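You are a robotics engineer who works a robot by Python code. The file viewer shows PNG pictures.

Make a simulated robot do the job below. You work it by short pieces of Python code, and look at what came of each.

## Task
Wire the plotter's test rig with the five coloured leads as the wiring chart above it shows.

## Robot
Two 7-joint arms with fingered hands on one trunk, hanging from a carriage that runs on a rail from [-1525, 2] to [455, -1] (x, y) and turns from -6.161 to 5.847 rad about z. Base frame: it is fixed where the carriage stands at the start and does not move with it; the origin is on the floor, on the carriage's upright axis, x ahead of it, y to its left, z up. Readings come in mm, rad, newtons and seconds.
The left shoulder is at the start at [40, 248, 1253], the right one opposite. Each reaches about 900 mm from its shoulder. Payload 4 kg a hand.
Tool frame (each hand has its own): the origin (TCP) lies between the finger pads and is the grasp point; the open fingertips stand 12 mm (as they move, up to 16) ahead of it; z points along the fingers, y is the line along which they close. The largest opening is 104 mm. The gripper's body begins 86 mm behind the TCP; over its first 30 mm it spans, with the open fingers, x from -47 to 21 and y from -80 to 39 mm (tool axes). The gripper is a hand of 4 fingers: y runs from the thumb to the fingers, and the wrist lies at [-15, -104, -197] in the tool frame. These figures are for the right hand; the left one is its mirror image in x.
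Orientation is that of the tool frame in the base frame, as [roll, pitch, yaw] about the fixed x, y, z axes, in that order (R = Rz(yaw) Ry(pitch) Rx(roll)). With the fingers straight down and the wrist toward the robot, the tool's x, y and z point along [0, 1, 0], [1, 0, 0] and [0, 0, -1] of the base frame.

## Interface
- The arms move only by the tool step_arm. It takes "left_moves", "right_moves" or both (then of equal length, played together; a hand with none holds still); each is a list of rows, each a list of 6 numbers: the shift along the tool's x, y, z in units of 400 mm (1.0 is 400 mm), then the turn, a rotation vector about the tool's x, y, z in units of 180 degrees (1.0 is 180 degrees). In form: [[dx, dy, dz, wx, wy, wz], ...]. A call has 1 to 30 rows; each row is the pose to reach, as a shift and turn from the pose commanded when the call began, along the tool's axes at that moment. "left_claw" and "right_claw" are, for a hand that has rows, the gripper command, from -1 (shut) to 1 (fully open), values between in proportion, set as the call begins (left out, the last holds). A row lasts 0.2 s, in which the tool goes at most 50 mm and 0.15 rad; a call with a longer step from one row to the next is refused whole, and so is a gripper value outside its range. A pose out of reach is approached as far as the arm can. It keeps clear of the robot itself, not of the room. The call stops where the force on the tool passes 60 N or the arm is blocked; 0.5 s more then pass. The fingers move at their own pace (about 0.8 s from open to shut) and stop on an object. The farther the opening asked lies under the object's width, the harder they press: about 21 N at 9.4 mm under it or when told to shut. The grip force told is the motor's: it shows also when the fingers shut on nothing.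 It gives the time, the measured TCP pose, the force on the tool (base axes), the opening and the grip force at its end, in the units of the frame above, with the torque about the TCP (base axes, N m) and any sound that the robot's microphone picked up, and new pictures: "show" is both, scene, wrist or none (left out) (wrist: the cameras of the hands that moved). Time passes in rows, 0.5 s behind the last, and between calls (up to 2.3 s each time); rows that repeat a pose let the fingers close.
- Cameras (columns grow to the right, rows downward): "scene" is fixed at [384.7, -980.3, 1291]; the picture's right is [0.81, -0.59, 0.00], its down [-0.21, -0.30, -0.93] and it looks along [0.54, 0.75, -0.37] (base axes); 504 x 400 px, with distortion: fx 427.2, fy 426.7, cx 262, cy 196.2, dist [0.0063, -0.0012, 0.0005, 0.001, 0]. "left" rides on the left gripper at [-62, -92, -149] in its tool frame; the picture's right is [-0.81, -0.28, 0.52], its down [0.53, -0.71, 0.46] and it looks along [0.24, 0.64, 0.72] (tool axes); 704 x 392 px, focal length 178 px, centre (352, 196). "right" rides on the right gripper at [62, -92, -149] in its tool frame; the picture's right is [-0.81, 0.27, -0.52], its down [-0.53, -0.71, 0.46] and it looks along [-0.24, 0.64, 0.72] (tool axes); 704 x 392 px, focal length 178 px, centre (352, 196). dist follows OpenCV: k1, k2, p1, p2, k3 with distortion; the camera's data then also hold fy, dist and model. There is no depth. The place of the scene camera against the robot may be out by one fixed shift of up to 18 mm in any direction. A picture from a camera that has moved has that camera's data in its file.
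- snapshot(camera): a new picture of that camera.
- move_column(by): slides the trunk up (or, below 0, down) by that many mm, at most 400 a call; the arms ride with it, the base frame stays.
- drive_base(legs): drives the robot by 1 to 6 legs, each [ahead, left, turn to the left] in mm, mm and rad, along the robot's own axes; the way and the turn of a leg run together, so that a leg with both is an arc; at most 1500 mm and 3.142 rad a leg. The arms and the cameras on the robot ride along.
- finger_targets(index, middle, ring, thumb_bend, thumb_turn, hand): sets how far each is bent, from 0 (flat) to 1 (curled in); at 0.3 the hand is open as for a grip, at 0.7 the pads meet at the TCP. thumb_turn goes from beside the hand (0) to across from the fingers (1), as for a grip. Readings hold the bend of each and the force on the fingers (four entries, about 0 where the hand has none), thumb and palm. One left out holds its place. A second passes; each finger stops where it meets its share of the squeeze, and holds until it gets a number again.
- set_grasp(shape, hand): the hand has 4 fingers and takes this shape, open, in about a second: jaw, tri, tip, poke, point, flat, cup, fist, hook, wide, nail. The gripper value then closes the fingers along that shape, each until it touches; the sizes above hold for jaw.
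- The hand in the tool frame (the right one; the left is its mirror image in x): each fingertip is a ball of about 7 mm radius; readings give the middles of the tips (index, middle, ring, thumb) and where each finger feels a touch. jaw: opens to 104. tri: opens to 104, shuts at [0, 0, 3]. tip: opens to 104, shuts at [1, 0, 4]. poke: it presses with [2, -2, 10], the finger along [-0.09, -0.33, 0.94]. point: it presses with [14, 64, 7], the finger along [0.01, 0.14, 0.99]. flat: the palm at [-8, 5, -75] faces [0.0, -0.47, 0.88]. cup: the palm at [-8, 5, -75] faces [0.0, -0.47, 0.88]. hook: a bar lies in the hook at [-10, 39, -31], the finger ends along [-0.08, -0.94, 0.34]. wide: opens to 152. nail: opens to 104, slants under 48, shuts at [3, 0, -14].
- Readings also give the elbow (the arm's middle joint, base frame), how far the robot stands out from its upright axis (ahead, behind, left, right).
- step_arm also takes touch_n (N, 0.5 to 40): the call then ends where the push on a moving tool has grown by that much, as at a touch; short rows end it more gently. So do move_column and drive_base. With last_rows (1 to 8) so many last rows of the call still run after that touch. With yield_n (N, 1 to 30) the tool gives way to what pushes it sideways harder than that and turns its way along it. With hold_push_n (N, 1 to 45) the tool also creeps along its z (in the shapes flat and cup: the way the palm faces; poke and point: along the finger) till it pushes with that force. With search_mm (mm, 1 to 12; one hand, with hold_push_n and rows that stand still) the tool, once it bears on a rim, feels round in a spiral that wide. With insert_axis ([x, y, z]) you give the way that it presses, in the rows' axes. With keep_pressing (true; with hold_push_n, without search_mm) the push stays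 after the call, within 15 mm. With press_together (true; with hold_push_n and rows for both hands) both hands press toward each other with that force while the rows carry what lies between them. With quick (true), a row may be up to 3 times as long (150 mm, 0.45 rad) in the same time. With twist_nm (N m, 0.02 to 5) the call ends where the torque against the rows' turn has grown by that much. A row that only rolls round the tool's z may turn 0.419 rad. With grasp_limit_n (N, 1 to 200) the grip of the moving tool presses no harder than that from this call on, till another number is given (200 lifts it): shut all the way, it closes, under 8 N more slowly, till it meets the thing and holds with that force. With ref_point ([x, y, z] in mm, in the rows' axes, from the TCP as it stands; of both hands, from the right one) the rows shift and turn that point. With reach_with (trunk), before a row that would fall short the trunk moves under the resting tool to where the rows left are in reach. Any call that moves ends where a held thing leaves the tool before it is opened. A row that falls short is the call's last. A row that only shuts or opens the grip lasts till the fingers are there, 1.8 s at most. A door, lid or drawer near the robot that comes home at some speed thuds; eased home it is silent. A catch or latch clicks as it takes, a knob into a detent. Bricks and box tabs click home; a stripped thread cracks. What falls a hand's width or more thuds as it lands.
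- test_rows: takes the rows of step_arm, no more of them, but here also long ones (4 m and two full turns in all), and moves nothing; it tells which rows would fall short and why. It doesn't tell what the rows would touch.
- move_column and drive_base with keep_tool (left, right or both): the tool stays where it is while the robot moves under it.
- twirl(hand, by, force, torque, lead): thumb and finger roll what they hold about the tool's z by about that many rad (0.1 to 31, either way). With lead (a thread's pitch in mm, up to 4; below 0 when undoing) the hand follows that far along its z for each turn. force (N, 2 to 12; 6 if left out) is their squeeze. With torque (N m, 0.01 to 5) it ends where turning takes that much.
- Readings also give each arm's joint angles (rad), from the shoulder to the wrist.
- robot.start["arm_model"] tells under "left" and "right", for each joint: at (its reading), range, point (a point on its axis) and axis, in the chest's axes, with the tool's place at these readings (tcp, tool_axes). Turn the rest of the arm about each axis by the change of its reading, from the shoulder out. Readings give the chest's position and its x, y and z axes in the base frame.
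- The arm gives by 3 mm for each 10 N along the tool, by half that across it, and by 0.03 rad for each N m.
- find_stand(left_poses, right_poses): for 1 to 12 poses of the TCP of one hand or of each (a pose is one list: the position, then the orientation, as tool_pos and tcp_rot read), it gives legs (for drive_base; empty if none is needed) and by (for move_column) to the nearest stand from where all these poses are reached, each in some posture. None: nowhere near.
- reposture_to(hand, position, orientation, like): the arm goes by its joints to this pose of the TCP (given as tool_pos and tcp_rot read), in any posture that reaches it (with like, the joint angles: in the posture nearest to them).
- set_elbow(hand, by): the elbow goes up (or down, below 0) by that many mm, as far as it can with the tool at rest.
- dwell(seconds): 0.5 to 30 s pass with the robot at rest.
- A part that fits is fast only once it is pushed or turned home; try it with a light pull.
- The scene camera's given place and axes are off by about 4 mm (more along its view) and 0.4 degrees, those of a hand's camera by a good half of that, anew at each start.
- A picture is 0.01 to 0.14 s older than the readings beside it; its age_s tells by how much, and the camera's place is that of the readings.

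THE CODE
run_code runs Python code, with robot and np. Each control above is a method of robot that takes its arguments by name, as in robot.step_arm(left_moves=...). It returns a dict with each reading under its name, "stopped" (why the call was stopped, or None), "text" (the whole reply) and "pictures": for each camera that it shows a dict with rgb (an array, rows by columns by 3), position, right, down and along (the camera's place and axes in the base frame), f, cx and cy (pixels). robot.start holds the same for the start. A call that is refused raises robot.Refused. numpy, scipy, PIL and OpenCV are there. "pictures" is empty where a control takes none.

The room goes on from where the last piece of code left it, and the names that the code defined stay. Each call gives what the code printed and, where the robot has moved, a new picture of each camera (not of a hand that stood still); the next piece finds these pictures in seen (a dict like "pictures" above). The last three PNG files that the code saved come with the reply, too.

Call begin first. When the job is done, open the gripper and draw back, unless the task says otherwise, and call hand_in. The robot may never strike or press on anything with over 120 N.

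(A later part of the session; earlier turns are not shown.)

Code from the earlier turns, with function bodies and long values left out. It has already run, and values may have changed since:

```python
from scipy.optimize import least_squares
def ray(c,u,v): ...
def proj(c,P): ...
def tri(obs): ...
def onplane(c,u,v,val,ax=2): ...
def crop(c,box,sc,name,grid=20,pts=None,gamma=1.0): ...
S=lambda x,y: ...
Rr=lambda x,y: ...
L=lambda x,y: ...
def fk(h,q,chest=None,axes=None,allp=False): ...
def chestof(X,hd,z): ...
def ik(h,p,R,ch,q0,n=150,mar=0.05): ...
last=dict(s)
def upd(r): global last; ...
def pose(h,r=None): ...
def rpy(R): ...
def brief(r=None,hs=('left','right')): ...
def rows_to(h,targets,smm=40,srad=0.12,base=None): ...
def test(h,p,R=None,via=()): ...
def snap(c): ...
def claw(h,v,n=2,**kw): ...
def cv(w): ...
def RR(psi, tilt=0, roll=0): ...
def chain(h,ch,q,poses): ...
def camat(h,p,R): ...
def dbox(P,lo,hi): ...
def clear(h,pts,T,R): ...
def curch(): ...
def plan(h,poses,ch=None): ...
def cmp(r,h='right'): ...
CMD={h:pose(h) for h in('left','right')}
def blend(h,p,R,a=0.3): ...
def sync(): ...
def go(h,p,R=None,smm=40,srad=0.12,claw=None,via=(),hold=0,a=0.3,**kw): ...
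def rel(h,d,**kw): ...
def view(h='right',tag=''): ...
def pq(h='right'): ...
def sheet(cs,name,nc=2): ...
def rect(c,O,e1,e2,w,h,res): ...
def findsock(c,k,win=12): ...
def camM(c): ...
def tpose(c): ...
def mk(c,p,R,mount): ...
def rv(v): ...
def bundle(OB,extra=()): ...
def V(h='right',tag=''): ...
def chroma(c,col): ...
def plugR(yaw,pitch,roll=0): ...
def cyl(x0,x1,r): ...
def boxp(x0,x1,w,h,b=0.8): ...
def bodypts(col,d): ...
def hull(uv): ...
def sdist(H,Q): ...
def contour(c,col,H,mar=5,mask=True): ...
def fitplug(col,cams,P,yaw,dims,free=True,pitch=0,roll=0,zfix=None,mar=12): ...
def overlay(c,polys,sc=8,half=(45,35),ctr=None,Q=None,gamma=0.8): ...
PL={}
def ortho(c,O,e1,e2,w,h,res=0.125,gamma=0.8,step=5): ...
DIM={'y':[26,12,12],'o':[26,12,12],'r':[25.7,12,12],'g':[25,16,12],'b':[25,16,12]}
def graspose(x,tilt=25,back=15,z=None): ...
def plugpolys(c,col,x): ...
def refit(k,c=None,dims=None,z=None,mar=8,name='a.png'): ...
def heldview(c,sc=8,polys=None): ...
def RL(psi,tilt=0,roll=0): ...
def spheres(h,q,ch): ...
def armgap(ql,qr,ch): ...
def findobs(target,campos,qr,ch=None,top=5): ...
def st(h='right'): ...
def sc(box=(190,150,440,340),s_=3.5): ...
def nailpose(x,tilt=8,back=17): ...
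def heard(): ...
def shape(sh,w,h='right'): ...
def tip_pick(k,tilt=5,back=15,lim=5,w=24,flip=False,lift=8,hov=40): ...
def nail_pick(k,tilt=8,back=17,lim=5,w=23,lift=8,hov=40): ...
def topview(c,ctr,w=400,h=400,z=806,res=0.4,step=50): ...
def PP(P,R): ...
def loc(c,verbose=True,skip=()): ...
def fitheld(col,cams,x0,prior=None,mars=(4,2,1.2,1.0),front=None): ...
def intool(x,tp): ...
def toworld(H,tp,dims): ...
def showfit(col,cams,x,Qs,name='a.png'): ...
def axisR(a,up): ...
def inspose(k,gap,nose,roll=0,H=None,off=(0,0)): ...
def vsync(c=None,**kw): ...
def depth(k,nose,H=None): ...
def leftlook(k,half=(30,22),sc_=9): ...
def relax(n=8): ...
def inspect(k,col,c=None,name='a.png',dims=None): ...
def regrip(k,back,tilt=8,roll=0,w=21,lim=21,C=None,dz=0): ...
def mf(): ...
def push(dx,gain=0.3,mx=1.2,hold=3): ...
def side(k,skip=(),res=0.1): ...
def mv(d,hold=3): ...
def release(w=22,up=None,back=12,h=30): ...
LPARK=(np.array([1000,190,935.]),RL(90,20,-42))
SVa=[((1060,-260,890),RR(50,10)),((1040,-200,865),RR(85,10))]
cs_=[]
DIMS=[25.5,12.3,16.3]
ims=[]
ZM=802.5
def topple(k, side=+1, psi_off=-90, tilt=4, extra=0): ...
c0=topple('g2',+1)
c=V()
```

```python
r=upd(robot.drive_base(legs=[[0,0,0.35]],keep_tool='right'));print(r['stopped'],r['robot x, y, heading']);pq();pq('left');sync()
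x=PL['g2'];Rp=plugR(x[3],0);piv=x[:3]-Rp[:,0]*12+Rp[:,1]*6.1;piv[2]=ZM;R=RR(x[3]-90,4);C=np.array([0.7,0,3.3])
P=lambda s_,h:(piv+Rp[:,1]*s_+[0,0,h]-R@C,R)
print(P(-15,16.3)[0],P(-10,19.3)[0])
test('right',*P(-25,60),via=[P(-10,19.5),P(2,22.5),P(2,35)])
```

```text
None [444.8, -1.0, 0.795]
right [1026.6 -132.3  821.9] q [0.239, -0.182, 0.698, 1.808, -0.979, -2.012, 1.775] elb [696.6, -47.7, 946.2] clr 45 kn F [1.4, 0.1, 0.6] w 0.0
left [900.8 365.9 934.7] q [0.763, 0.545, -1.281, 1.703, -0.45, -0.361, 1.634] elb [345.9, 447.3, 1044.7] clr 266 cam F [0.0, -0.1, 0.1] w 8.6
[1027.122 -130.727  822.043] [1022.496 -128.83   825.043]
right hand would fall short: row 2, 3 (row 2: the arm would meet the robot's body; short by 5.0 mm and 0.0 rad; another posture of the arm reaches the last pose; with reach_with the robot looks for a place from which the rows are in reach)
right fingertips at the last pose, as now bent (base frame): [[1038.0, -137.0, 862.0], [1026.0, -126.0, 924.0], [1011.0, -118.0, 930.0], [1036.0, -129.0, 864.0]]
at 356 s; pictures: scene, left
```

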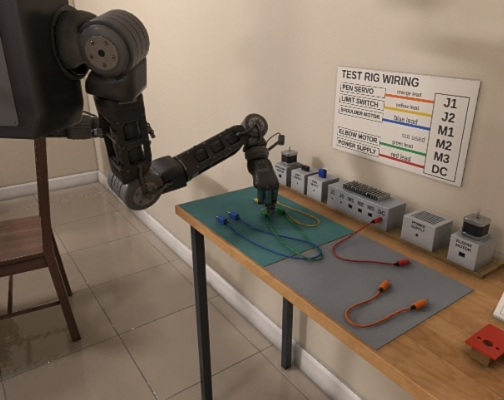

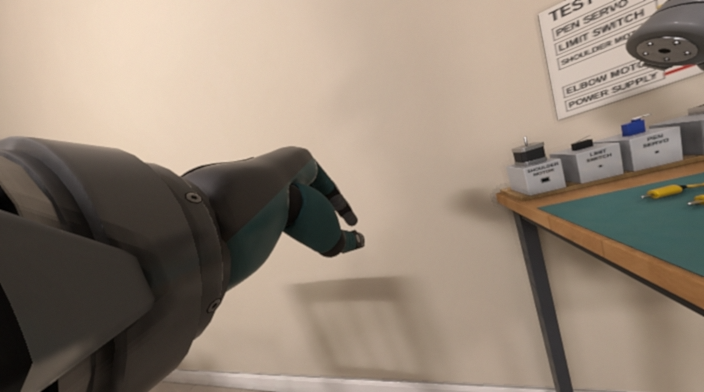

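```python
KEY=[((1015,-125,825),RR(-22,4)),((1180,43,825),RR(0,5)),((1180,-192,825),RR(0,8,-22)),((1180,-328,840),RR(0,5)),((1180,-577,840),RR(0,5)),((900,-90,815),RR(97,5)),((1110,-505,797),RR(-30,8)),((1010,-610,797),RR(0,8))]
def best(p,R,ch):
    b=None
    for q0 in ([0.2,0.6,0,1.5,0,-1.7,1.8],[0.3,0.1,0.6,1.5,-0.8,-1.5,1.5],[-0.3,0.9,0.3,1.8,0.4,-1.3,1.0]):
        q,e,pts=ik('right',np.array(p,float),R,ch,q0,n=40)
        m=min(2.0+q[5],(q[1]+0.1)*1.5,2.5-q[3],(q[3]-0.45)) if e<0.005 else -1
        if b is None or m>b: b=m
    return round(b,2)
for z in (1253,1330,1400):
    for hd in (0.3,0.55,0.8,1.0):
        print(z,hd,[float(best(p,R,chestof(447,hd,z))) for p,R in KEY])
```

```text
1253 0.3 [-1.0, -1.0, -0.15, 0.32, -0.06, 0.27, 0.35, 0.63]
1253 0.55 [-0.32, -0.08, 0.21, 0.42, 0.37, 0.13, 0.45, 0.69]
1253 0.8 [-0.27, 0.09, 0.34, 0.39, 0.48, 0.04, 0.45, 0.74]
1253 1.0 [-0.26, 0.21, 0.34, 0.4, 0.43, -1.0, 0.47, 0.54]
1330 0.3 [-0.01, -1.0, -1.0, 0.22, -1.0, 0.48, -1.0, 0.7]
1330 0.55 [-0.04, -1.0, 0.17, 0.48, -0.03, 0.35, 0.33, 0.8]
1330 0.8 [-0.08, 0.25, 0.39, 0.55, 0.16, 0.27, 0.47, 0.78]
1330 1.0 [-0.11, 0.27, 0.45, 0.55, 0.09, 0.24, 0.46, 0.62]
1400 0.3 [0.13, -1.0, -1.0, -1.0, -1.0, 0.69, -1.0, 0.38]
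1400 0.55 [0.12, -1.0, -1.0, 0.32, -1.0, 0.57, -1.0, 0.51]
1400 0.8 [0.15, -1.0, 0.17, 0.57, -1.0, 0.5, -0.01, 0.49]
1400 1.0 [0.14, 0.28, 0.43, 0.66, -1.0, 0.47, -0.03, 0.37]
at 356 s; pictures: none, as the robot has not moved
```

```python
r=upd(robot.move_column(by=130,keep_tool='right'));print(r['stopped'],r['chest position']);pq();sync()
test('right',*P(-25,60),via=[P(-10,19.5),P(2,22.5),P(2,35)])
go('right',*P(2,22.5),via=[P(-15,16.5),P(-10,19.3),P(-4,21.5)],smm=2.5,hold=1,a=0);st();heard()
go('right',*P(-35,60),via=[P(2,35)],smm=15,hold=1,claw=cv(7));pq()
c=V();overlay(c,plugpolys(c,'g',PL['g2']),sc=8).save('a.png')
```

```text
None [449.6, -0.3, 1382.1]
right [1026.6 -132.   821.4] q [0.218, -0.176, 0.773, 1.463, -0.88, -1.735, 2.025] elb [694.5, -56.3, 1071.6] clr 45 kn F [0.2, 0.1, -0.1] w 0.0
every row is in reach
right fingertips at the last pose, as now bent (base frame): [[1038.0, -137.0, 862.0], [1026.0, -126.0, 924.0], [1011.0, -119.0, 930.0], [1036.0, -129.0, 864.0]]
  pos [1012.1, -123.8, 828.4] F [-0.7, -0.1, -0.3] T [-0.01, -0.01, 0.03] w 0.0 gf 20.8 ff [0.0, 0.0, 0.0, 0.0, 0.1, 0.0] tips [2.1, 3.5, 3.2] [-3.0, -4.1, 2.7] touch [[2.6, 4.8, -11.5], None, None, [1.6, -7.2, -11.2]]
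right [1046.5 -136.3  865.7] q [0.112, 0.037, 0.529, 1.534, -0.618, -1.963, 2.101] elb [718.4, -119.5, 1065.0] clr 88 kn F [0.7, -0.3, -0.1] w 4.4
at 362 s; pictures: scene, right, left, a.png
```

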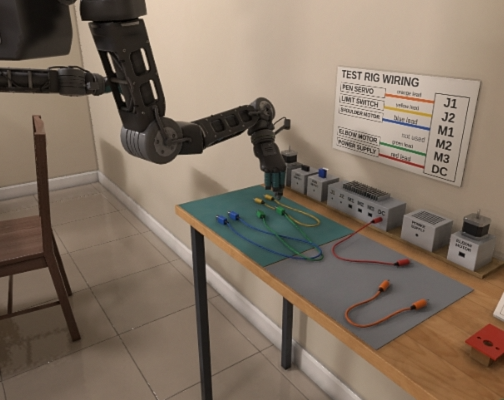

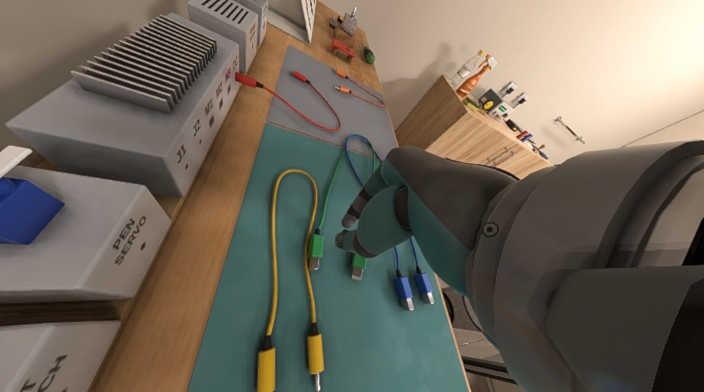

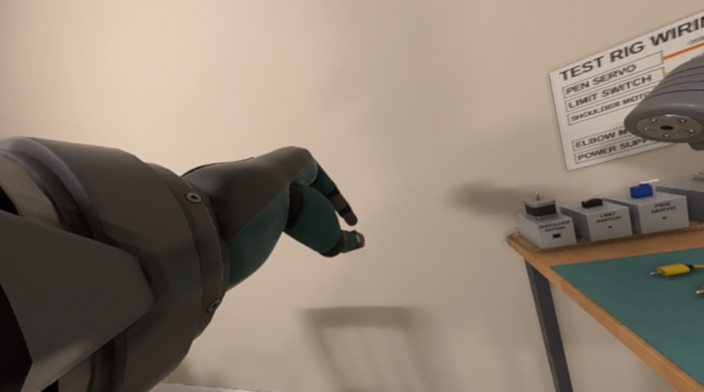

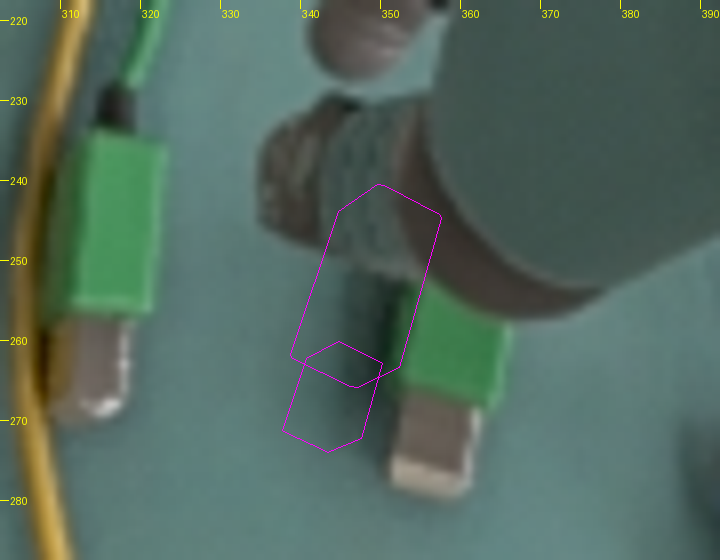

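```python
def ok(h,targets):
    r=robot.test_rows(**{h+'_moves':rows_to(h,targets,60,0.2,base=CMD[h])[:30]})
    t=r['text'].split('\n')[0]
    if 'every row' not in t: print(t);return False
    return True
def topple(k,side=+1,psi_off=-90,tilt=6,h0=11.5):
    x=PL[k];Rp=plugR(x[3],0);a=Rp[:,0];l=Rp[:,1]*side
    piv=x[:3]-a*12+l*6.1;piv[2]=ZM
    R=RR(x[3]+psi_off,tilt);C=np.array([0.5,0,3.3])
    P=lambda s_,h:(piv+l*s_+[0,0,h]-R@C,R)
    assert ok('right',[P(-23,50),P(-23,h0),P(2,22.5),P(2,50)])
    go('right',*P(-23,22),via=[P(-23,50)],smm=20,hold=1,claw=cv(7));pq()
    go('right',*P(-23,h0),smm=3,touch_n=3);st()
    go('right',*P(2,22.5),via=[P(-19,h0+1),P(-15,16.8),P(-10,19.5),P(-4,21.5)],smm=2.5,hold=1,a=0);st();heard()
    go('right',*P(-5,55),via=[P(2,35)],smm=15)
topple('g1',+1,h0=13)
go('right',(1040,-200,868),RR(80,10),via=[((1045,-170,880),RR(40,10))],hold=1);pq()
c=loc(V());topview(c,(1020,-130),200,160,z=814,res=0.2,step=20).save('a.png')
```

```text
right [1077.2 -133.1  827.6] q [0.052, 0.099, 0.435, 1.456, -0.562, -1.721, 1.99] elb [717.2, -143.8, 1060.3] clr 50 kn F [0.0, 0.5, -0.1] w 4.4
  pos [1077.7, -133.1, 819.8] F [-0.4, -0.1, 0.8] T [0.0, 0.0, -0.01] w 4.4 gf 0.1 ff [0.0, 0.1, 0.0, 0.1, 0.1, 0.1] tips [2.0, 9.6, 4.3] [0.7, -11.1, 3.4] touch [[2.6, 4.8, -11.5], None, None, [1.6, -7.2, -11.2]]
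  pos [1053.1, -128.2, 827.6] F [0.2, 0.3, 0.1] T [0.02, 0.01, 0.03] w 5.6 gf 0.2 ff [0.1, 0.0, 0.1, 0.0, 0.1, 0.0] tips [1.1, 11.1, 4.4] [0.7, -11.1, 3.4] touch [[2.6, 4.8, -11.5], None, None, [1.6, -7.2, -11.2]]
right [1040.5 -199.7  869. ] q [-0.85, 0.511, 0.468, 1.953, 0.225, -0.771, 1.096] elb [645.5, -401.3, 1178.5] clr 90 kn F [1.1, -0.2, 0.4] w 5.6
loc right ['SH', 'LS', 'PS', 'J1', 'J2'] [ 0.17 -0.19 -0.16 -1.28  0.09  0.2 ] res 0.06
at 372 s; pictures: scene, right, a.png
```

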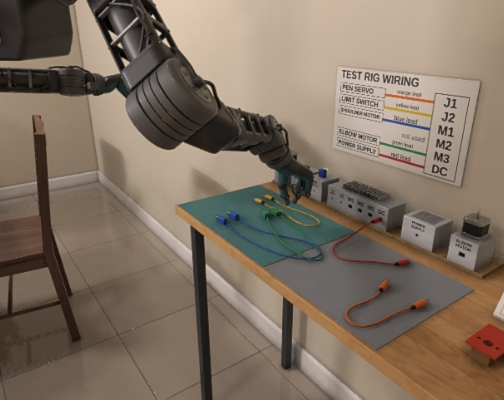

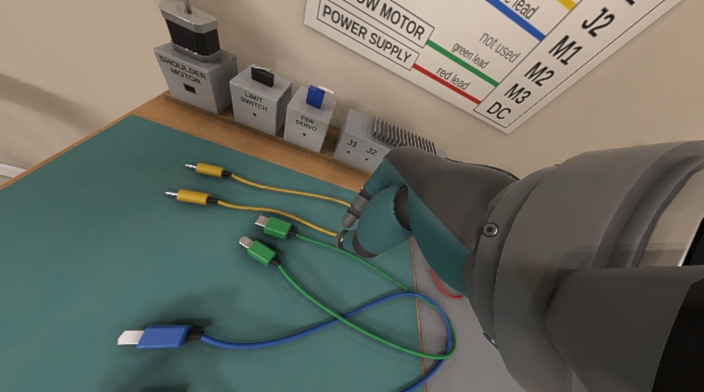

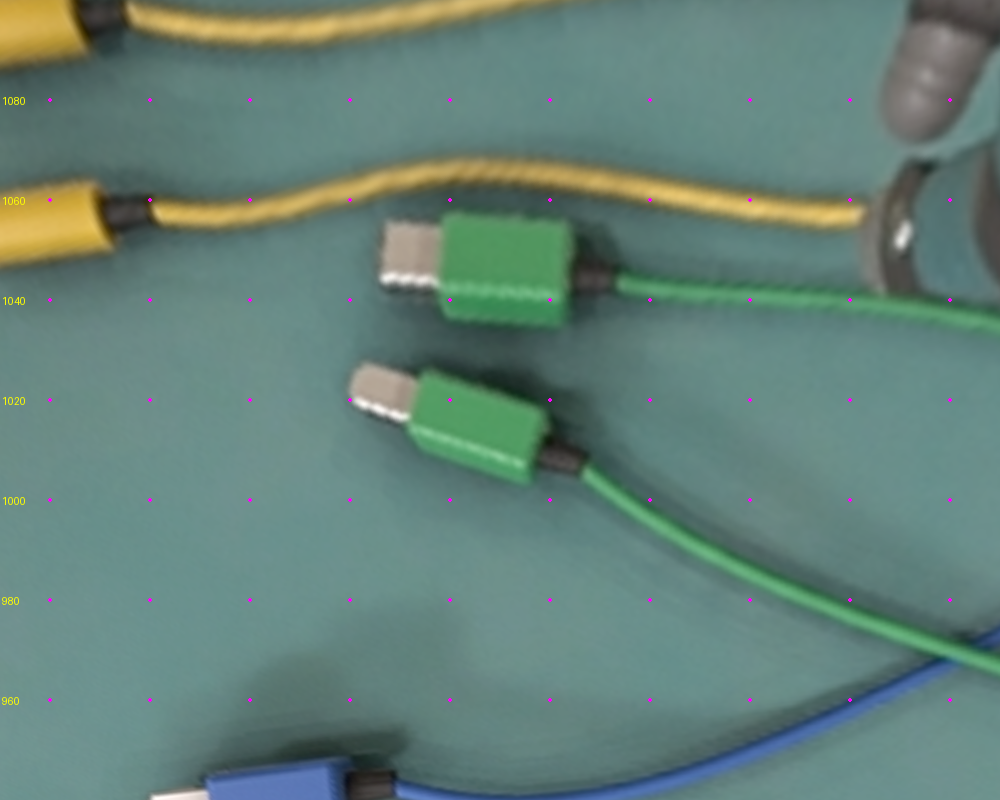

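```python
def fitplug(col,cams,P,yaw,dims,free=False,pitch=0,roll=0,zfix=None,mar=8):
    x=np.r_[P,yaw,pitch,roll,dims].astype(float);x0=x.copy()
    if zfix is not None: x[2]=zfix
    idx=[0,1,3] if zfix is not None else [0,1,2,3,4]
    def full(v): y=x.copy();y[idx]=v;return y
    W=lambda x:bodypts(col,x[6:])@plugR(*x[3:6]).T+x[:3]
    for m in (mar,4,2.5,2):
        Qs=[contour(c,col,hull(proj(c,W(x))),m) for c in cams]
        f=lambda v:np.concatenate([sdist(hull(proj(c,W(full(v)))),Q)/0.5 for c,Q in zip(cams,Qs) if len(Q)]+[(v-x0[idx])/20])
        so=least_squares(f,x[idx],loss='soft_l1');x=full(so.x)
    return x,np.sqrt(np.mean(so.fun**2))*0.5,Qs
DIM['g']=DIM['b']=[25.5,16.3,12.3]
PL['g1']=np.r_[1049,-118,808.7,89,0,0,DIM['g']]
refit('g1',c,name=None)
print('yellow cord',onplane(c,*proj(c,(1064,-133,814)),804.8))
R=RR(0,6);C=np.array([0.5,0,3.3]);P=lambda x,h:(np.array([x,-133,ZM+h])-R@C,R)
assert ok('right',[P(1066,60),P(1066,8),P(1085,9)])
go('right',*P(1066.5,20),via=[((1055,-160,875),RR(40,8)),P(1066,55)],smm=25,hold=1);pq()
go('right',*P(1066.5,8.5),smm=1.5,touch_n=1.5);st()
rel('right',(4,0,-1.5),smm=1.5);rel('right',(14,0,0),smm=3);st()
rel('right',(0,0,40),smm=15)
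go('right',(1040,-200,868),RR(85,10),via=[((1055,-170,880),RR(40,10))],hold=1,claw=cv(22));pq()
c=loc(V());refit('g1',c,name='b.png');topview(c,(1040,-130),200,160,z=805,res=0.2,step=20).save('a.png')
```

```text
g1 [1048.8 -118.5  808.6   84.1    0.     0.    25.5   16.3   12.3] 1.08 moved [-0.2 -0.5 -0.1 -4.9]
yellow cord [1068.679 -132.155  804.8  ]
right [1067.6 -133.9  826.5] q [-0.033, 0.164, 0.337, 1.511, -0.461, -1.728, 2.018] elb [710.6, -172.5, 1064.0] clr 48 kn F [0.2, -0.2, 0.1] w 5.6
STOP stopped in row 8 (right hand): the force on the tool changed by as much as was asked; the commanded pose now lies on the row's line, as far along as the tool got
  pos [1065.5, -132.8, 815.4] F [-0.4, 0.1, 1.8] T [0.03, -0.03, 0.01] w 5.7 gf 0.1 ff [0.0, 0.1, 0.0, 0.0, 0.0, 0.1] tips [1.1, 11.1, 4.4] [0.7, -11.1, 3.4] touch [[2.6, 4.8, -11.5], None, None, [1.6, -7.2, -11.2]]
  pos [1083.4, -132.7, 814.1] F [-2.6, -0.3, 0.7] T [0.0, 0.0, -0.01] w 9.0 gf 7.1 ff [0.0, 0.0, 0.0, 0.1, 0.1, 0.0] tips [1.9, 3.7, 1.4] [-2.1, -5.0, 1.3] touch [[2.6, 4.8, -11.5], None, None, [1.6, -7.2, -11.2]]
right [1039.8 -199.9  870.1] q [-0.958, 0.661, 0.44, 1.941, 0.253, -0.663, 1.194] elb [675.0, -427.1, 1214.9] clr 91 kn F [0.5, 0.3, 0.0] w 19.0
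loc right ['SH', 'LS', 'PS', 'J1', 'J2'] [ 0.02 -1.17 -0.33 -0.81  0.21 -0.1 ] res 0.06
g1 [1048.3 -118.3  808.6   86.5    0.     0.    25.5   16.3   12.3] 0.98 moved [-0.5  0.1  0.   2.4]
at 385 s; pictures: scene, right, b.png, a.png
```

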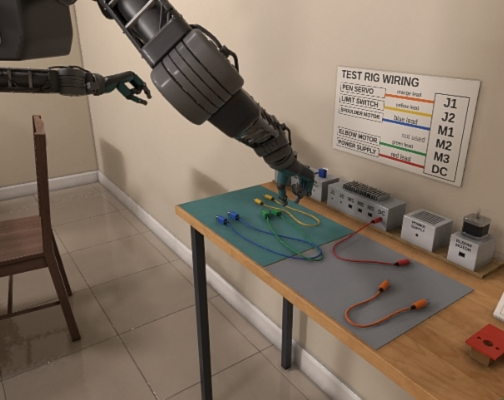

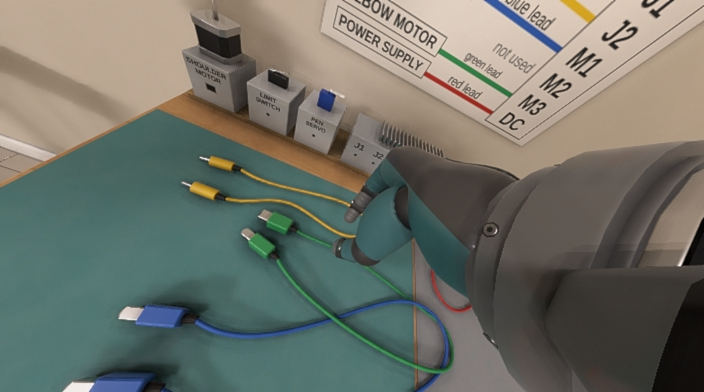

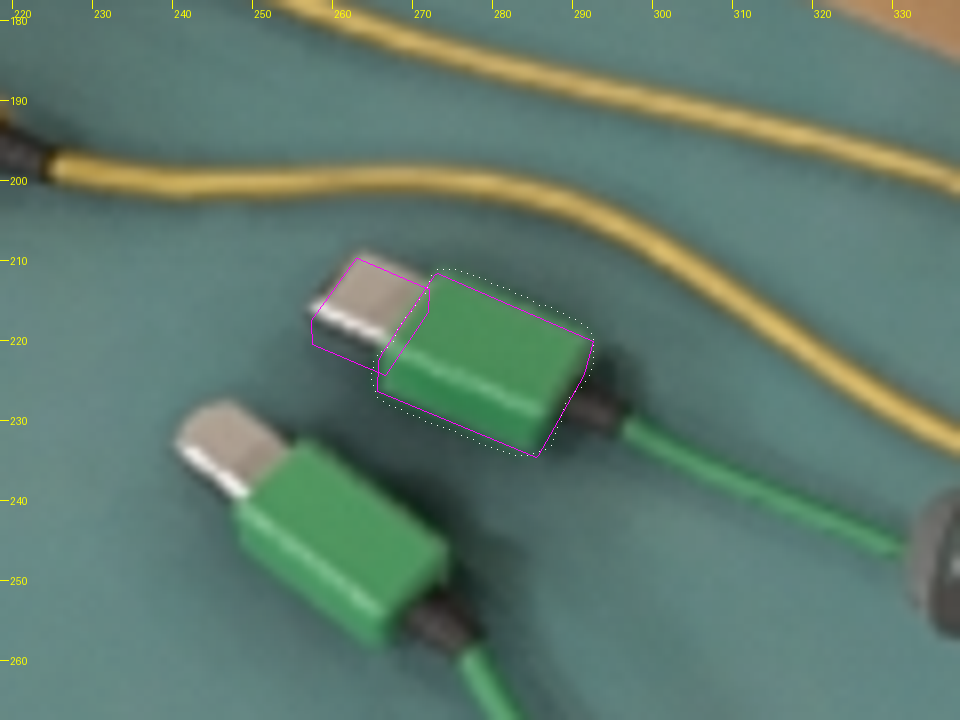

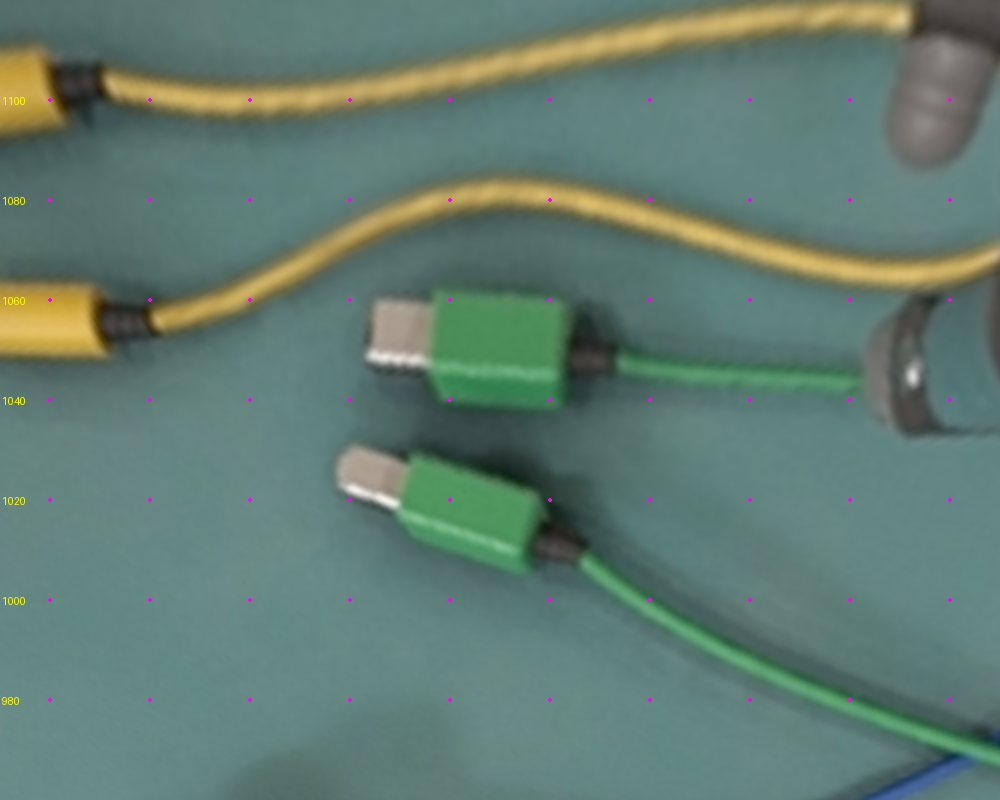

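```python
_chroma=chroma
def chroma(c,col):
    g=_chroma(c,col)
    return g-{'g':0.04,'b':0.02,'y':0.04}.get(col,0)
refit('g1',c,name=None)
r=upd(robot.move_column(by=-100,keep_tool='right'));print(r['stopped'],r['chest position']);sync();pq()
PL['g1'][3]=87.5
p,R=graspose(PL['g1'],5,16)
go('right',p+[0,0,22],R,via=[(p+[0,0,45],R)],claw=cv(24),smm=20,hold=2);st();c0=vsync()
go('right',p+[0,0,3],R,smm=4,a=0,touch_n=2);st();c1=V()
sheet([heldview(c0,polys=plugpolys(c0,'g',PL['g1'])),heldview(c1,polys=plugpolys(c1,'g',PL['g1']))],'a.png')
```

```text
g1 [1048.1 -118.3  808.6   88.2    0.     0.    25.5   16.3   12.3] 0.5 moved [-0.2  0.   0.   1.7]
None [450.6, -1.0, 1282.5]
right [1040.  -199.9  870. ] q [-1.162, 0.693, 0.716, 2.185, 0.452, -0.808, 1.154] elb [667.9, -450.5, 1168.1] clr 91 kn F [-0.2, -0.5, 0.4] w 19.0
  pos [1045.6, -136.4, 836.1] F [0.2, 0.7, -0.1] T [0.0, -0.01, -0.01] w 22.0 gf 0.1 ff [0.0, 0.0, 0.1, 0.0, 0.0, 0.1] tips [-0.7, 18.7, 3.6] [0.5, -20.0, 2.6] touch [[2.6, 4.8, -11.5], None, None, [1.6, -7.2, -11.2]]
loc right ['SH', 'LS', 'PS'] [ 0.32 -0.39 -0.36  0.53  0.22 -1.3 ] res 0.072
  vis-cmd [-0.25 -2.08 -0.92] [ 0.3  1.3 -2.4]
  pos [1049.1, -132.7, 817.9] F [0.1, -0.5, -0.4] T [0.01, 0.03, 0.02] w 22.0 gf 0.1 ff [0.0, 0.0, 0.0, 0.1, 0.0, 0.0] tips [-0.7, 18.7, 3.6] [0.5, -20.0, 2.6] touch [[2.6, 4.8, -11.5], None, None, [1.6, -7.2, -11.2]]
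at 390 s; pictures: scene, right, left, a.png
```

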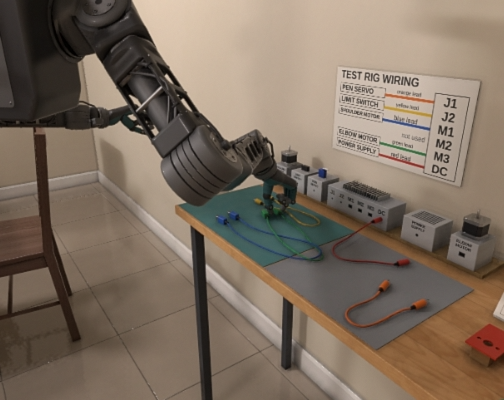

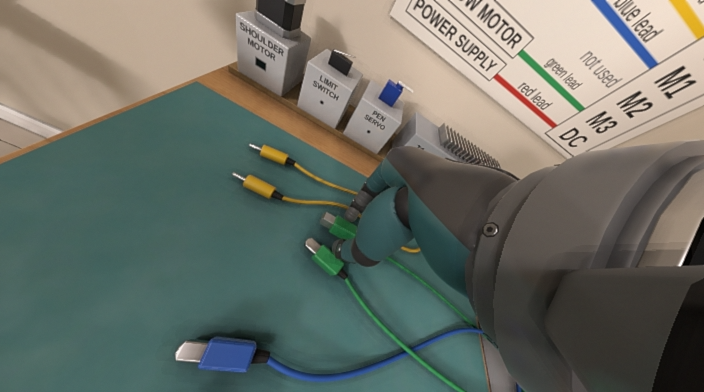

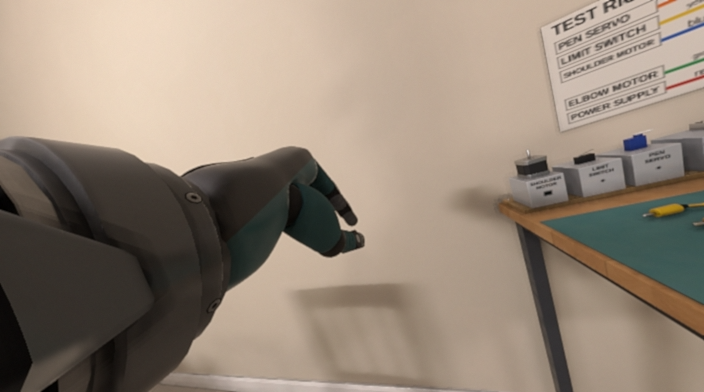

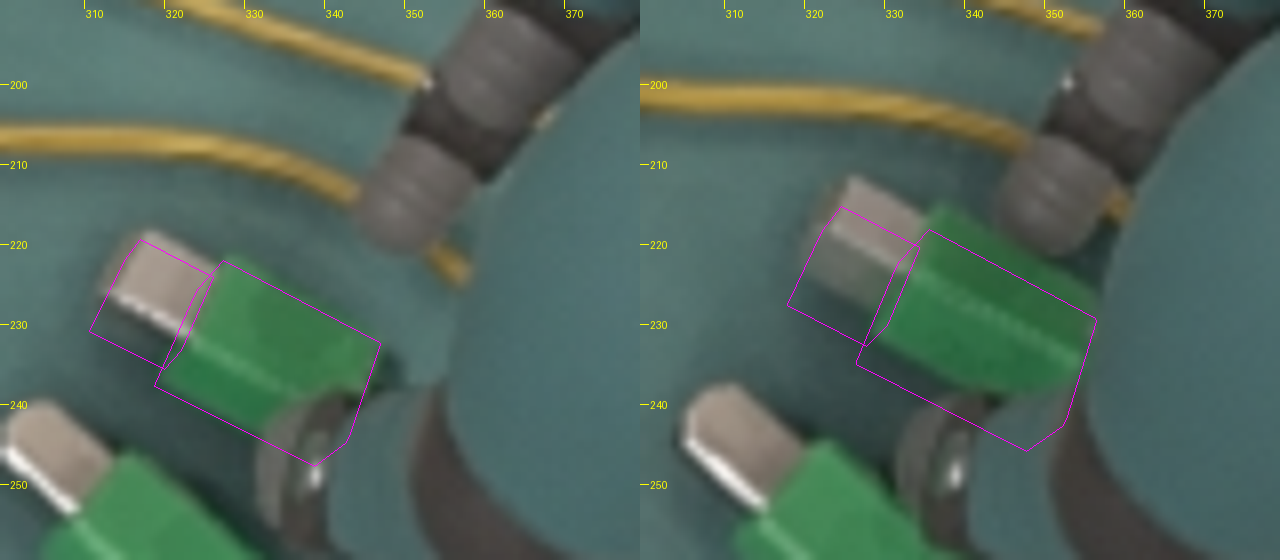

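```python
rel('right',(0,-25,25),via=[(CMD['right'][0]+[0,0,22],CMD['right'][1])],smm=8,hold=1);c=vsync()
PL['g1']=np.r_[1056,-118,810.6,88,0,0,DIMS];refit('g1',c,dims=DIMS,name='a.png')
PL['g2']=np.r_[1020,-115,810.6,72,0,0,DIMS];refit('g2',c,dims=DIMS,name='b.png')
```

```text
loc right ['SH', 'LS', 'PS'] [ 0.22  0.72 -0.35  0.53  0.21 -0.62] res 0.096
  vis-cmd [ 0.73  0.62 -0.67] [ 0.1  2.5 -1.8]
g1 [1064.7 -120.8  810.6   82.6    0.     0.    25.5   12.3   16.3] 0.48 moved [ 8.7 -2.8  0.  -5.4]
g2 [1018.7 -114.3  810.6   73.     0.     0.    25.5   12.3   16.3] 0.41 moved [-1.3  0.7  0.   1. ]
at 392 s; pictures: scene, right, a.png, b.png
```

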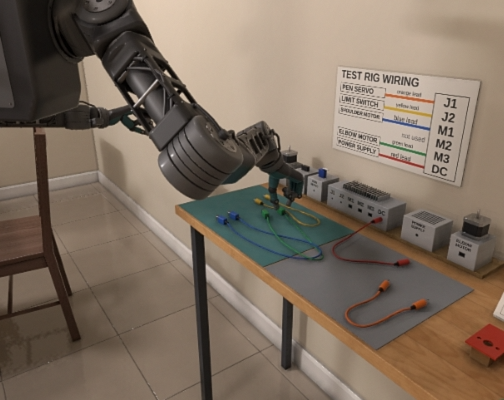

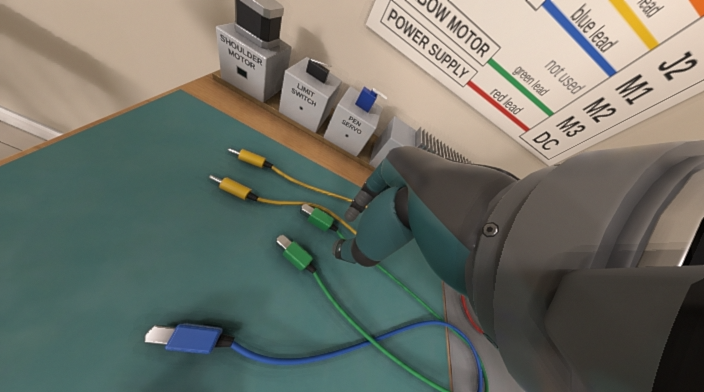

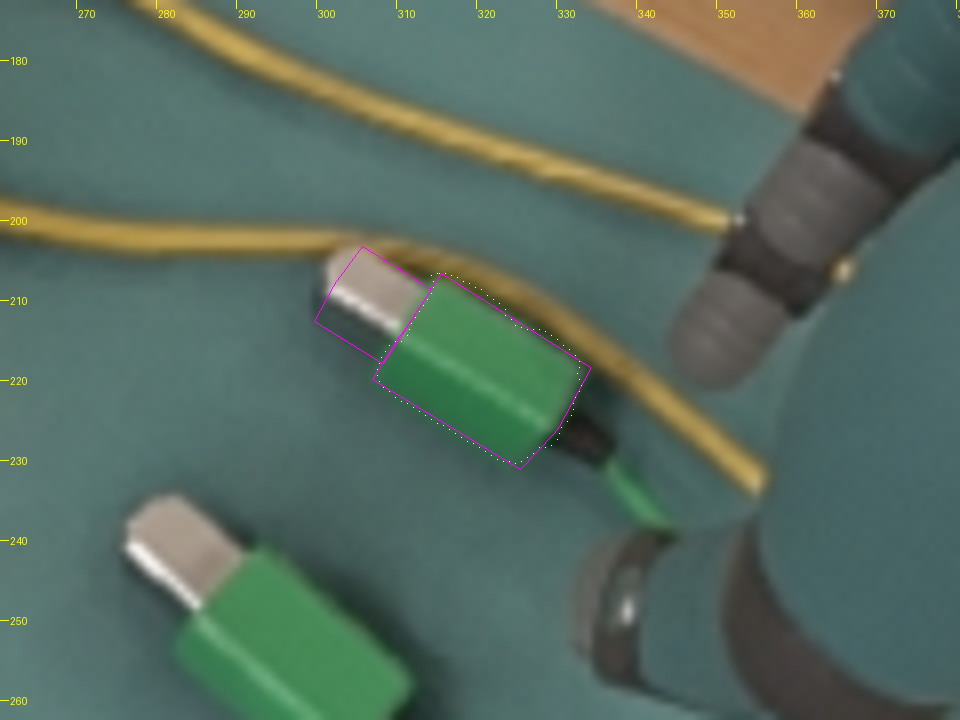

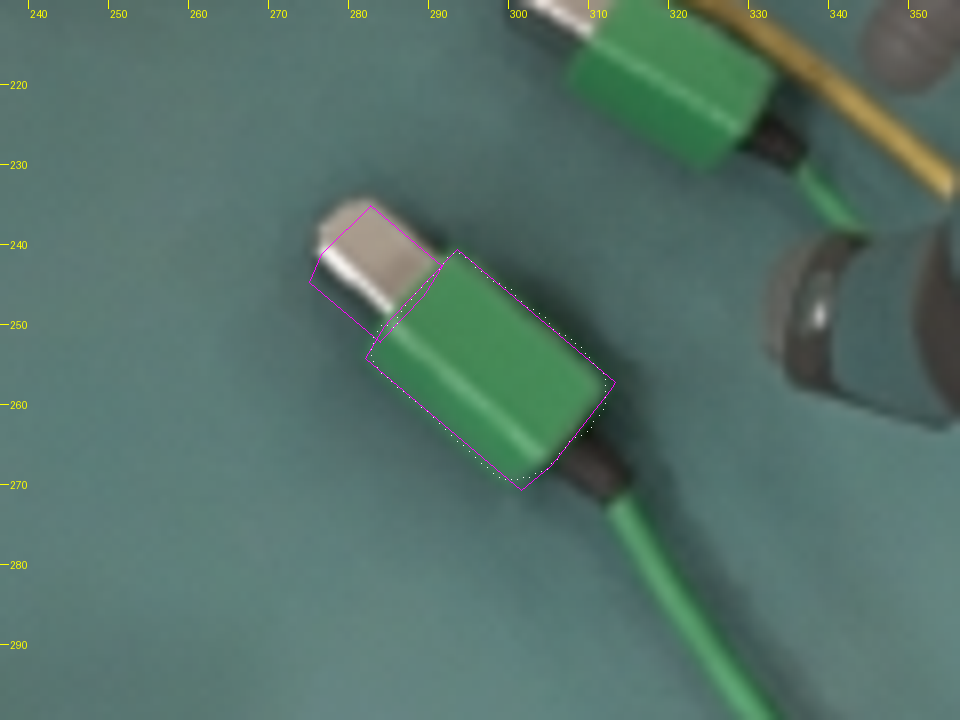

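```python
p,R=graspose(PL['g1'],5,13,z=818.0)
go('right',p+[0,0,20],R,claw=cv(22),smm=10,hold=1,a=0)
go('right',p,R,smm=3,touch_n=2,a=0);st()
upd(robot.step_arm(right_moves=[[0]*6]*5,right_claw=-1,grasp_limit_n=6));st()
rel('right',(0,0,15),smm=5);upd(robot.step_arm(right_moves=[[0]*6]*2,right_claw=-1,grasp_limit_n=12));st()
ims=[heldview(V())]
SVb=[((1065,-200,900),RR(70,8)),((1070,-330,960),RR(20,12)),((1080,-470,950),RR(-15,12)),((1090,-580,870),RR(-30,8))]
assert ok('right',SVb)
go('right',*SVb[1],via=SVb[:1],smm=15,srad=0.1);st();ims.append(sc((200,150,460,330),3))
sheet(ims,'a.png')
```

```text
pos [1062.3, -132.4, 818.2] F [-0.6, 0.2, -1.2] T [0.01, 0.04, -0.03] w 20.8 gf 0.1 ff [0.1, 0.0, 0.1, 0.0, 0.1, 0.0] tips [-0.1, 18.0, 4.1] [-0.2, -18.8, 3.5] touch [[2.6, 4.8, -11.5], None, None, [1.6, -7.2, -11.2]]
  pos [1062.3, -132.5, 818.2] F [0.6, 0.9, -0.1] T [0.0, 0.02, -0.03] w 8.6 gf 6.2 ff [5.8, 0.0, 0.0, 0.0, 5.9, 0.0] tips [1.4, 10.4, 4.4] [-0.4, -13.1, 3.4] touch [[0.9, 5.2, 3.8], None, None, [0.0, -6.9, 4.0]]
  pos [1064.3, -131.4, 833.7] F [0.0, -0.1, 0.2] T [0.0, -0.02, -0.01] w 6.8 gf 11.7 ff [11.4, 0.0, 0.0, 0.0, 11.5, 0.0] tips [1.8, 9.9, 3.9] [0.4, -12.4, 2.9] touch [[1.5, 5.9, 4.3], None, None, [-0.2, -7.3, 2.8]]
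  pos [1071.0, -329.0, 959.7] F [0.3, -0.6, -0.4] T [-0.03, -0.01, -0.01] w 6.8 gf 12.4 ff [11.3, 0.0, 0.0, 0.1, 11.4, 0.0] tips [1.8, 9.9, 3.9] [0.4, -12.4, 2.9] touch [[0.9, 6.1, 3.6], None, None, [0.4, -7.1, 2.9]]
at 402 s; pictures: scene, right, a.png
```

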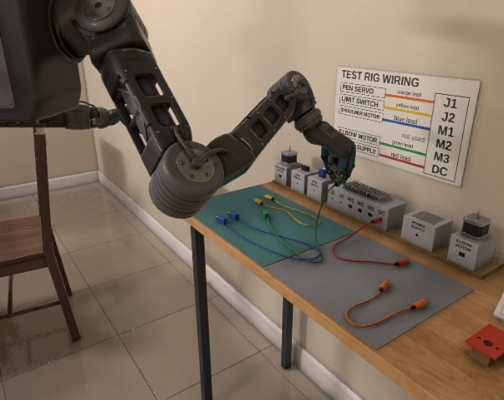

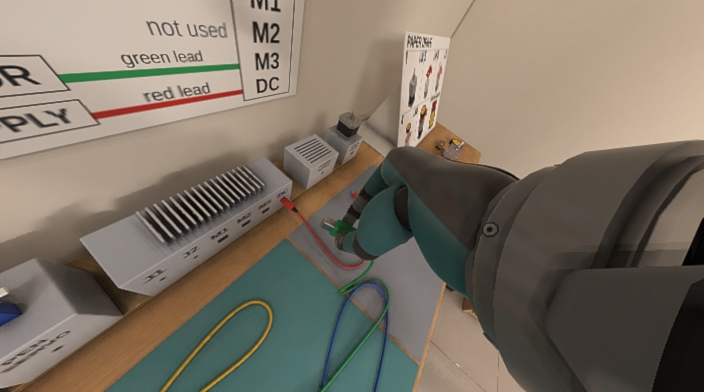

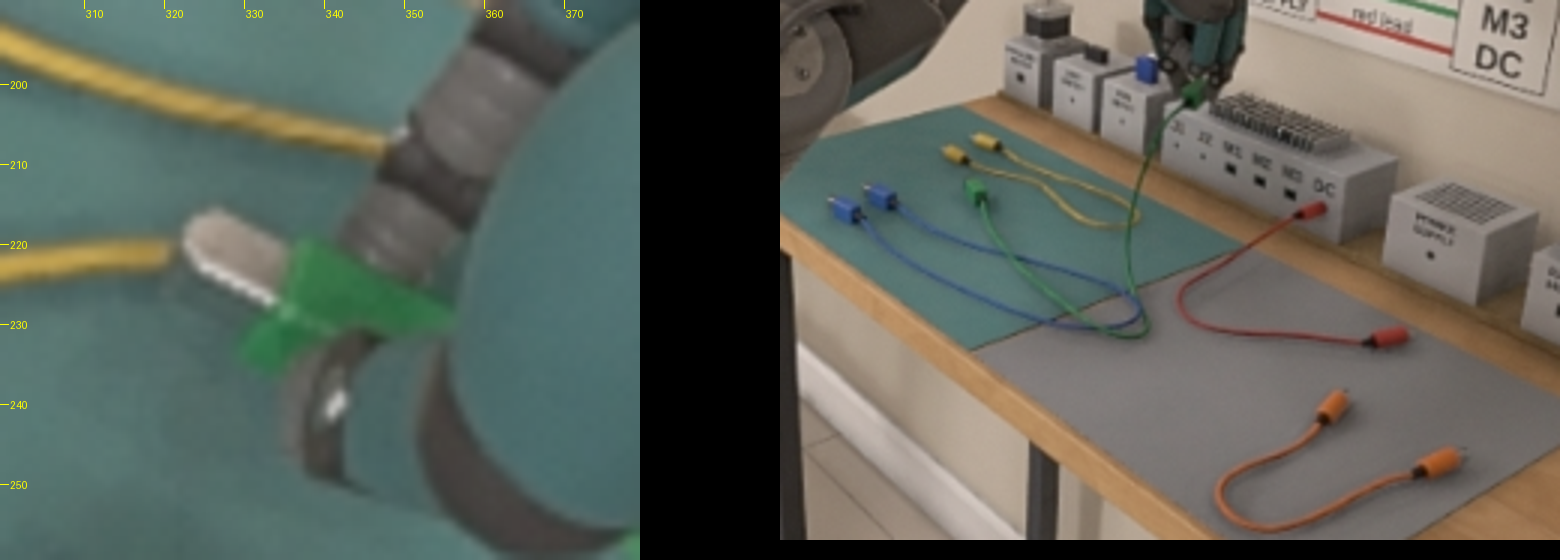

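```python
SVb=[((1075,-470,960),RR(-15,12)),((1090,-580,890),RR(-25,8)),((1090,-588,819),RR(-25,5))]
assert ok('right',SVb)
go('right',*SVb[1],via=SVb[:1],smm=15,srad=0.1);st()
go('right',*SVb[2],smm=10,hold=1);st();pq()
claw('right',cv(24),3);rel('right',(0,0,30),smm=8)
go('right',(1040,-600,875),RR(20,10),hold=1);c=vsync()
topview(c,(1060,-520),300,260,z=808,res=0.25,step=20).save('a.png')
```

```text
pos [1089.6, -578.1, 889.6] F [-0.4, -0.5, -0.5] T [-0.01, 0.03, 0.01] w 6.8 gf 11.7 ff [11.3, 0.0, 0.0, 0.0, 11.4, 0.1] tips [1.8, 9.9, 3.9] [0.4, -12.4, 2.9] touch [[1.5, 6.6, 4.7], None, None, [0.6, -7.4, 3.2]]
  pos [1091.5, -587.6, 818.6] F [-0.4, -1.5, 0.2] T [-0.01, 0.03, -0.01] w 6.8 gf 11.8 ff [11.3, 0.1, 0.1, 0.0, 11.3, 0.0] tips [1.8, 9.9, 3.9] [0.4, -12.4, 2.9] touch [[1.2, 5.7, 3.4], None, None, [0.5, -6.0, 2.4]]
right [1091.5 -587.6  818.6] q [-0.375, 0.737, 0.998, 1.014, 0.059, -1.517, 1.787] elb [780.4, -357.3, 1067.2] clr 35 cam F [-0.4, -1.5, 0.2] w 6.8
loc right ['PW', 'EL'] [-0.34 -0.61  0.44  0.09 -0.22 -0.39] res 0.036
  vis-cmd [-1.56 -0.78  0.58] [ 0.8 -1.4 -2.2]
at 414 s; pictures: scene, right, a.png
```

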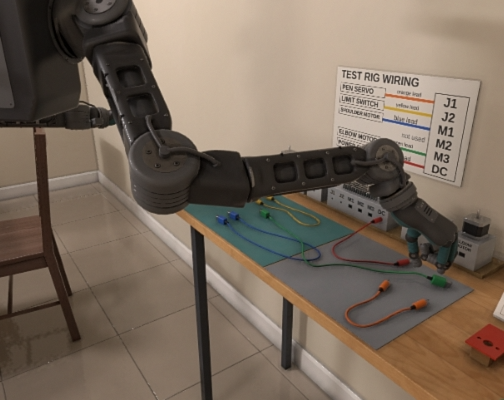

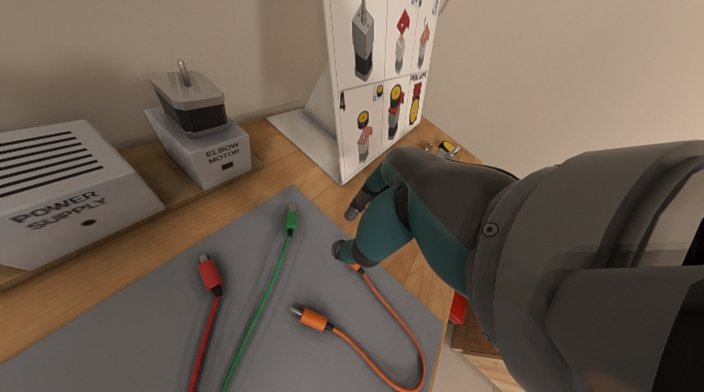

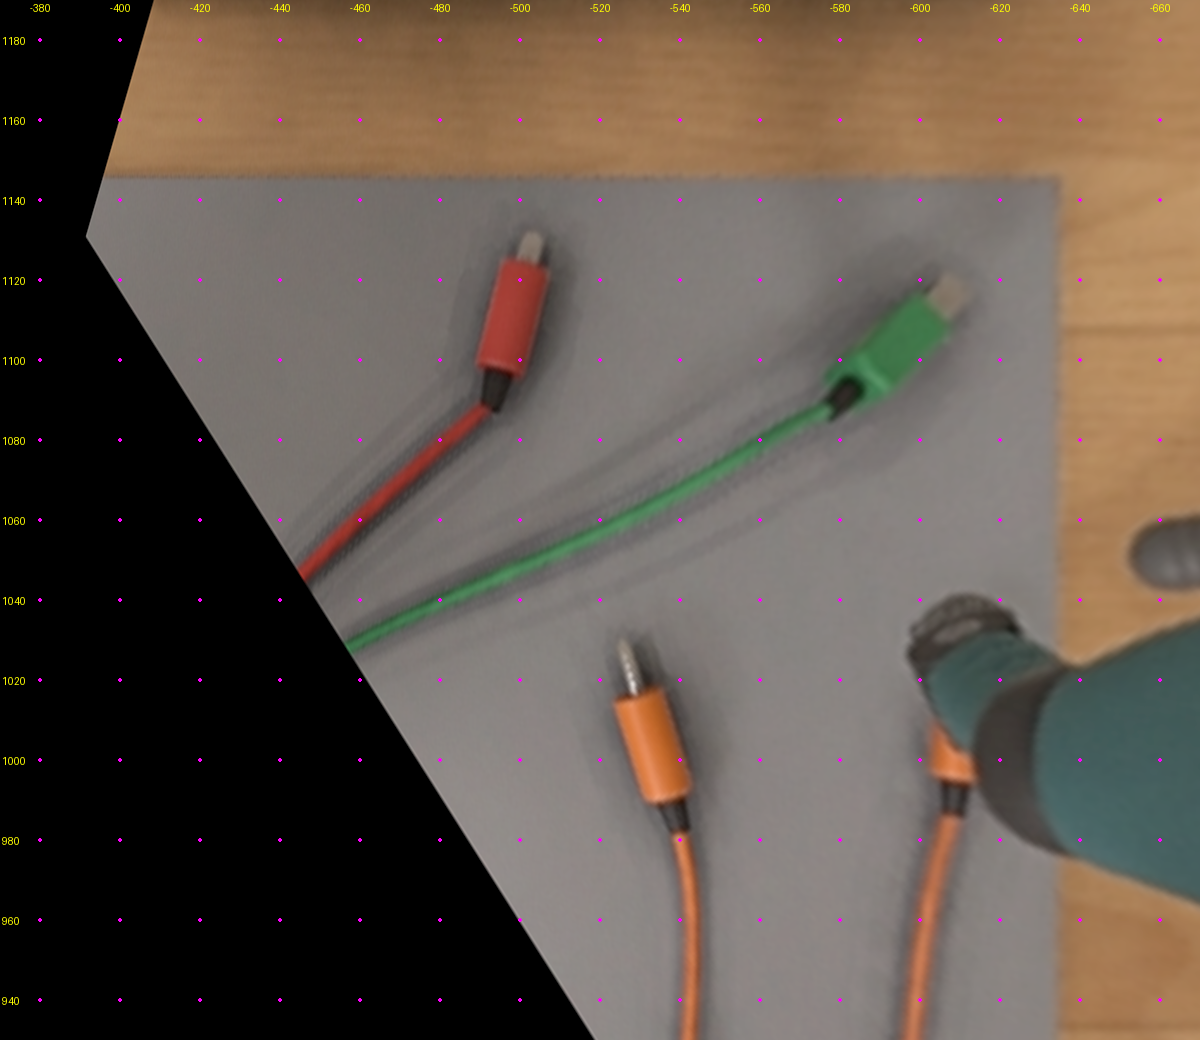

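```python
PL['g1']=np.r_[1109,-602,810.6,-45,0,0,DIMS];refit('g1',c,dims=DIMS,name=None)
def flatguess(k,side):
    x=PL[k].copy();x[:3]+=plugR(x[3],0)[:,1]*side*14.3;x[2]=808.7;x[6:]=DIM['g'];return x
topple('g1',+1,psi_off=90)
PL['g1']=flatguess('g1',+1)
p,R=graspose(PL['g1'],6,16)
go('right',p+R[:,0]*-35+[0,0,40],R,claw=cv(27),srad=0.14,hold=1);pq()
refit('g1',loc(V()))
```

```text
g1 [1111.5 -602.8  810.6  -48.2    0.     0.    25.5   12.3   16.3] 0.62 moved [ 2.5 -0.8  0.  -3.2]
right [1093.1 -605.9  829.5] q [-0.813, 0.599, 1.117, 1.218, 0.681, -0.805, 0.682] elb [679.2, -414.9, 1101.0] clr 51 kn F [0.4, -0.9, 0.5] w 5.4
  pos [1091.1, -604.5, 815.8] F [-0.3, 0.4, -0.2] T [-0.01, -0.03, 0.01] w 5.4 gf 0.0 ff [0.0, 0.1, 0.1, 0.1, 0.0, 0.0] tips [0.5, 10.8, 5.2] [0.2, -10.3, 2.5] touch [[1.2, 5.7, 3.4], None, None, [0.5, -6.0, 2.4]]
  pos [1108.5, -588.6, 828.3] F [0.2, 0.0, 0.2] T [-0.01, -0.01, -0.02] w 5.3 gf 0.1 ff [0.0, 0.0, 0.1, 0.1, 0.0, 0.0] tips [0.5, 10.8, 5.2] [0.2, -10.3, 2.5] touch [[1.2, 5.7, 3.4], None, None, [0.5, -6.0, 2.4]]
right [1086.6 -555.   852.4] q [-0.232, 0.789, 0.991, 0.984, -0.002, -1.817, 2.082] elb [810.6, -343.5, 1075.4] clr 54 cam F [0.3, -0.1, 0.5] w 26.3
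loc right [] [0. 0. 0. 0. 0. 0.] res None
g1 [1123.8 -589.7  808.6  -63.3    0.     0.    25.5   16.3   12.3] 0.92 moved [  1.7   3.6  -0.1 -15.2]
at 424 s; pictures: scene, right, a.png
```

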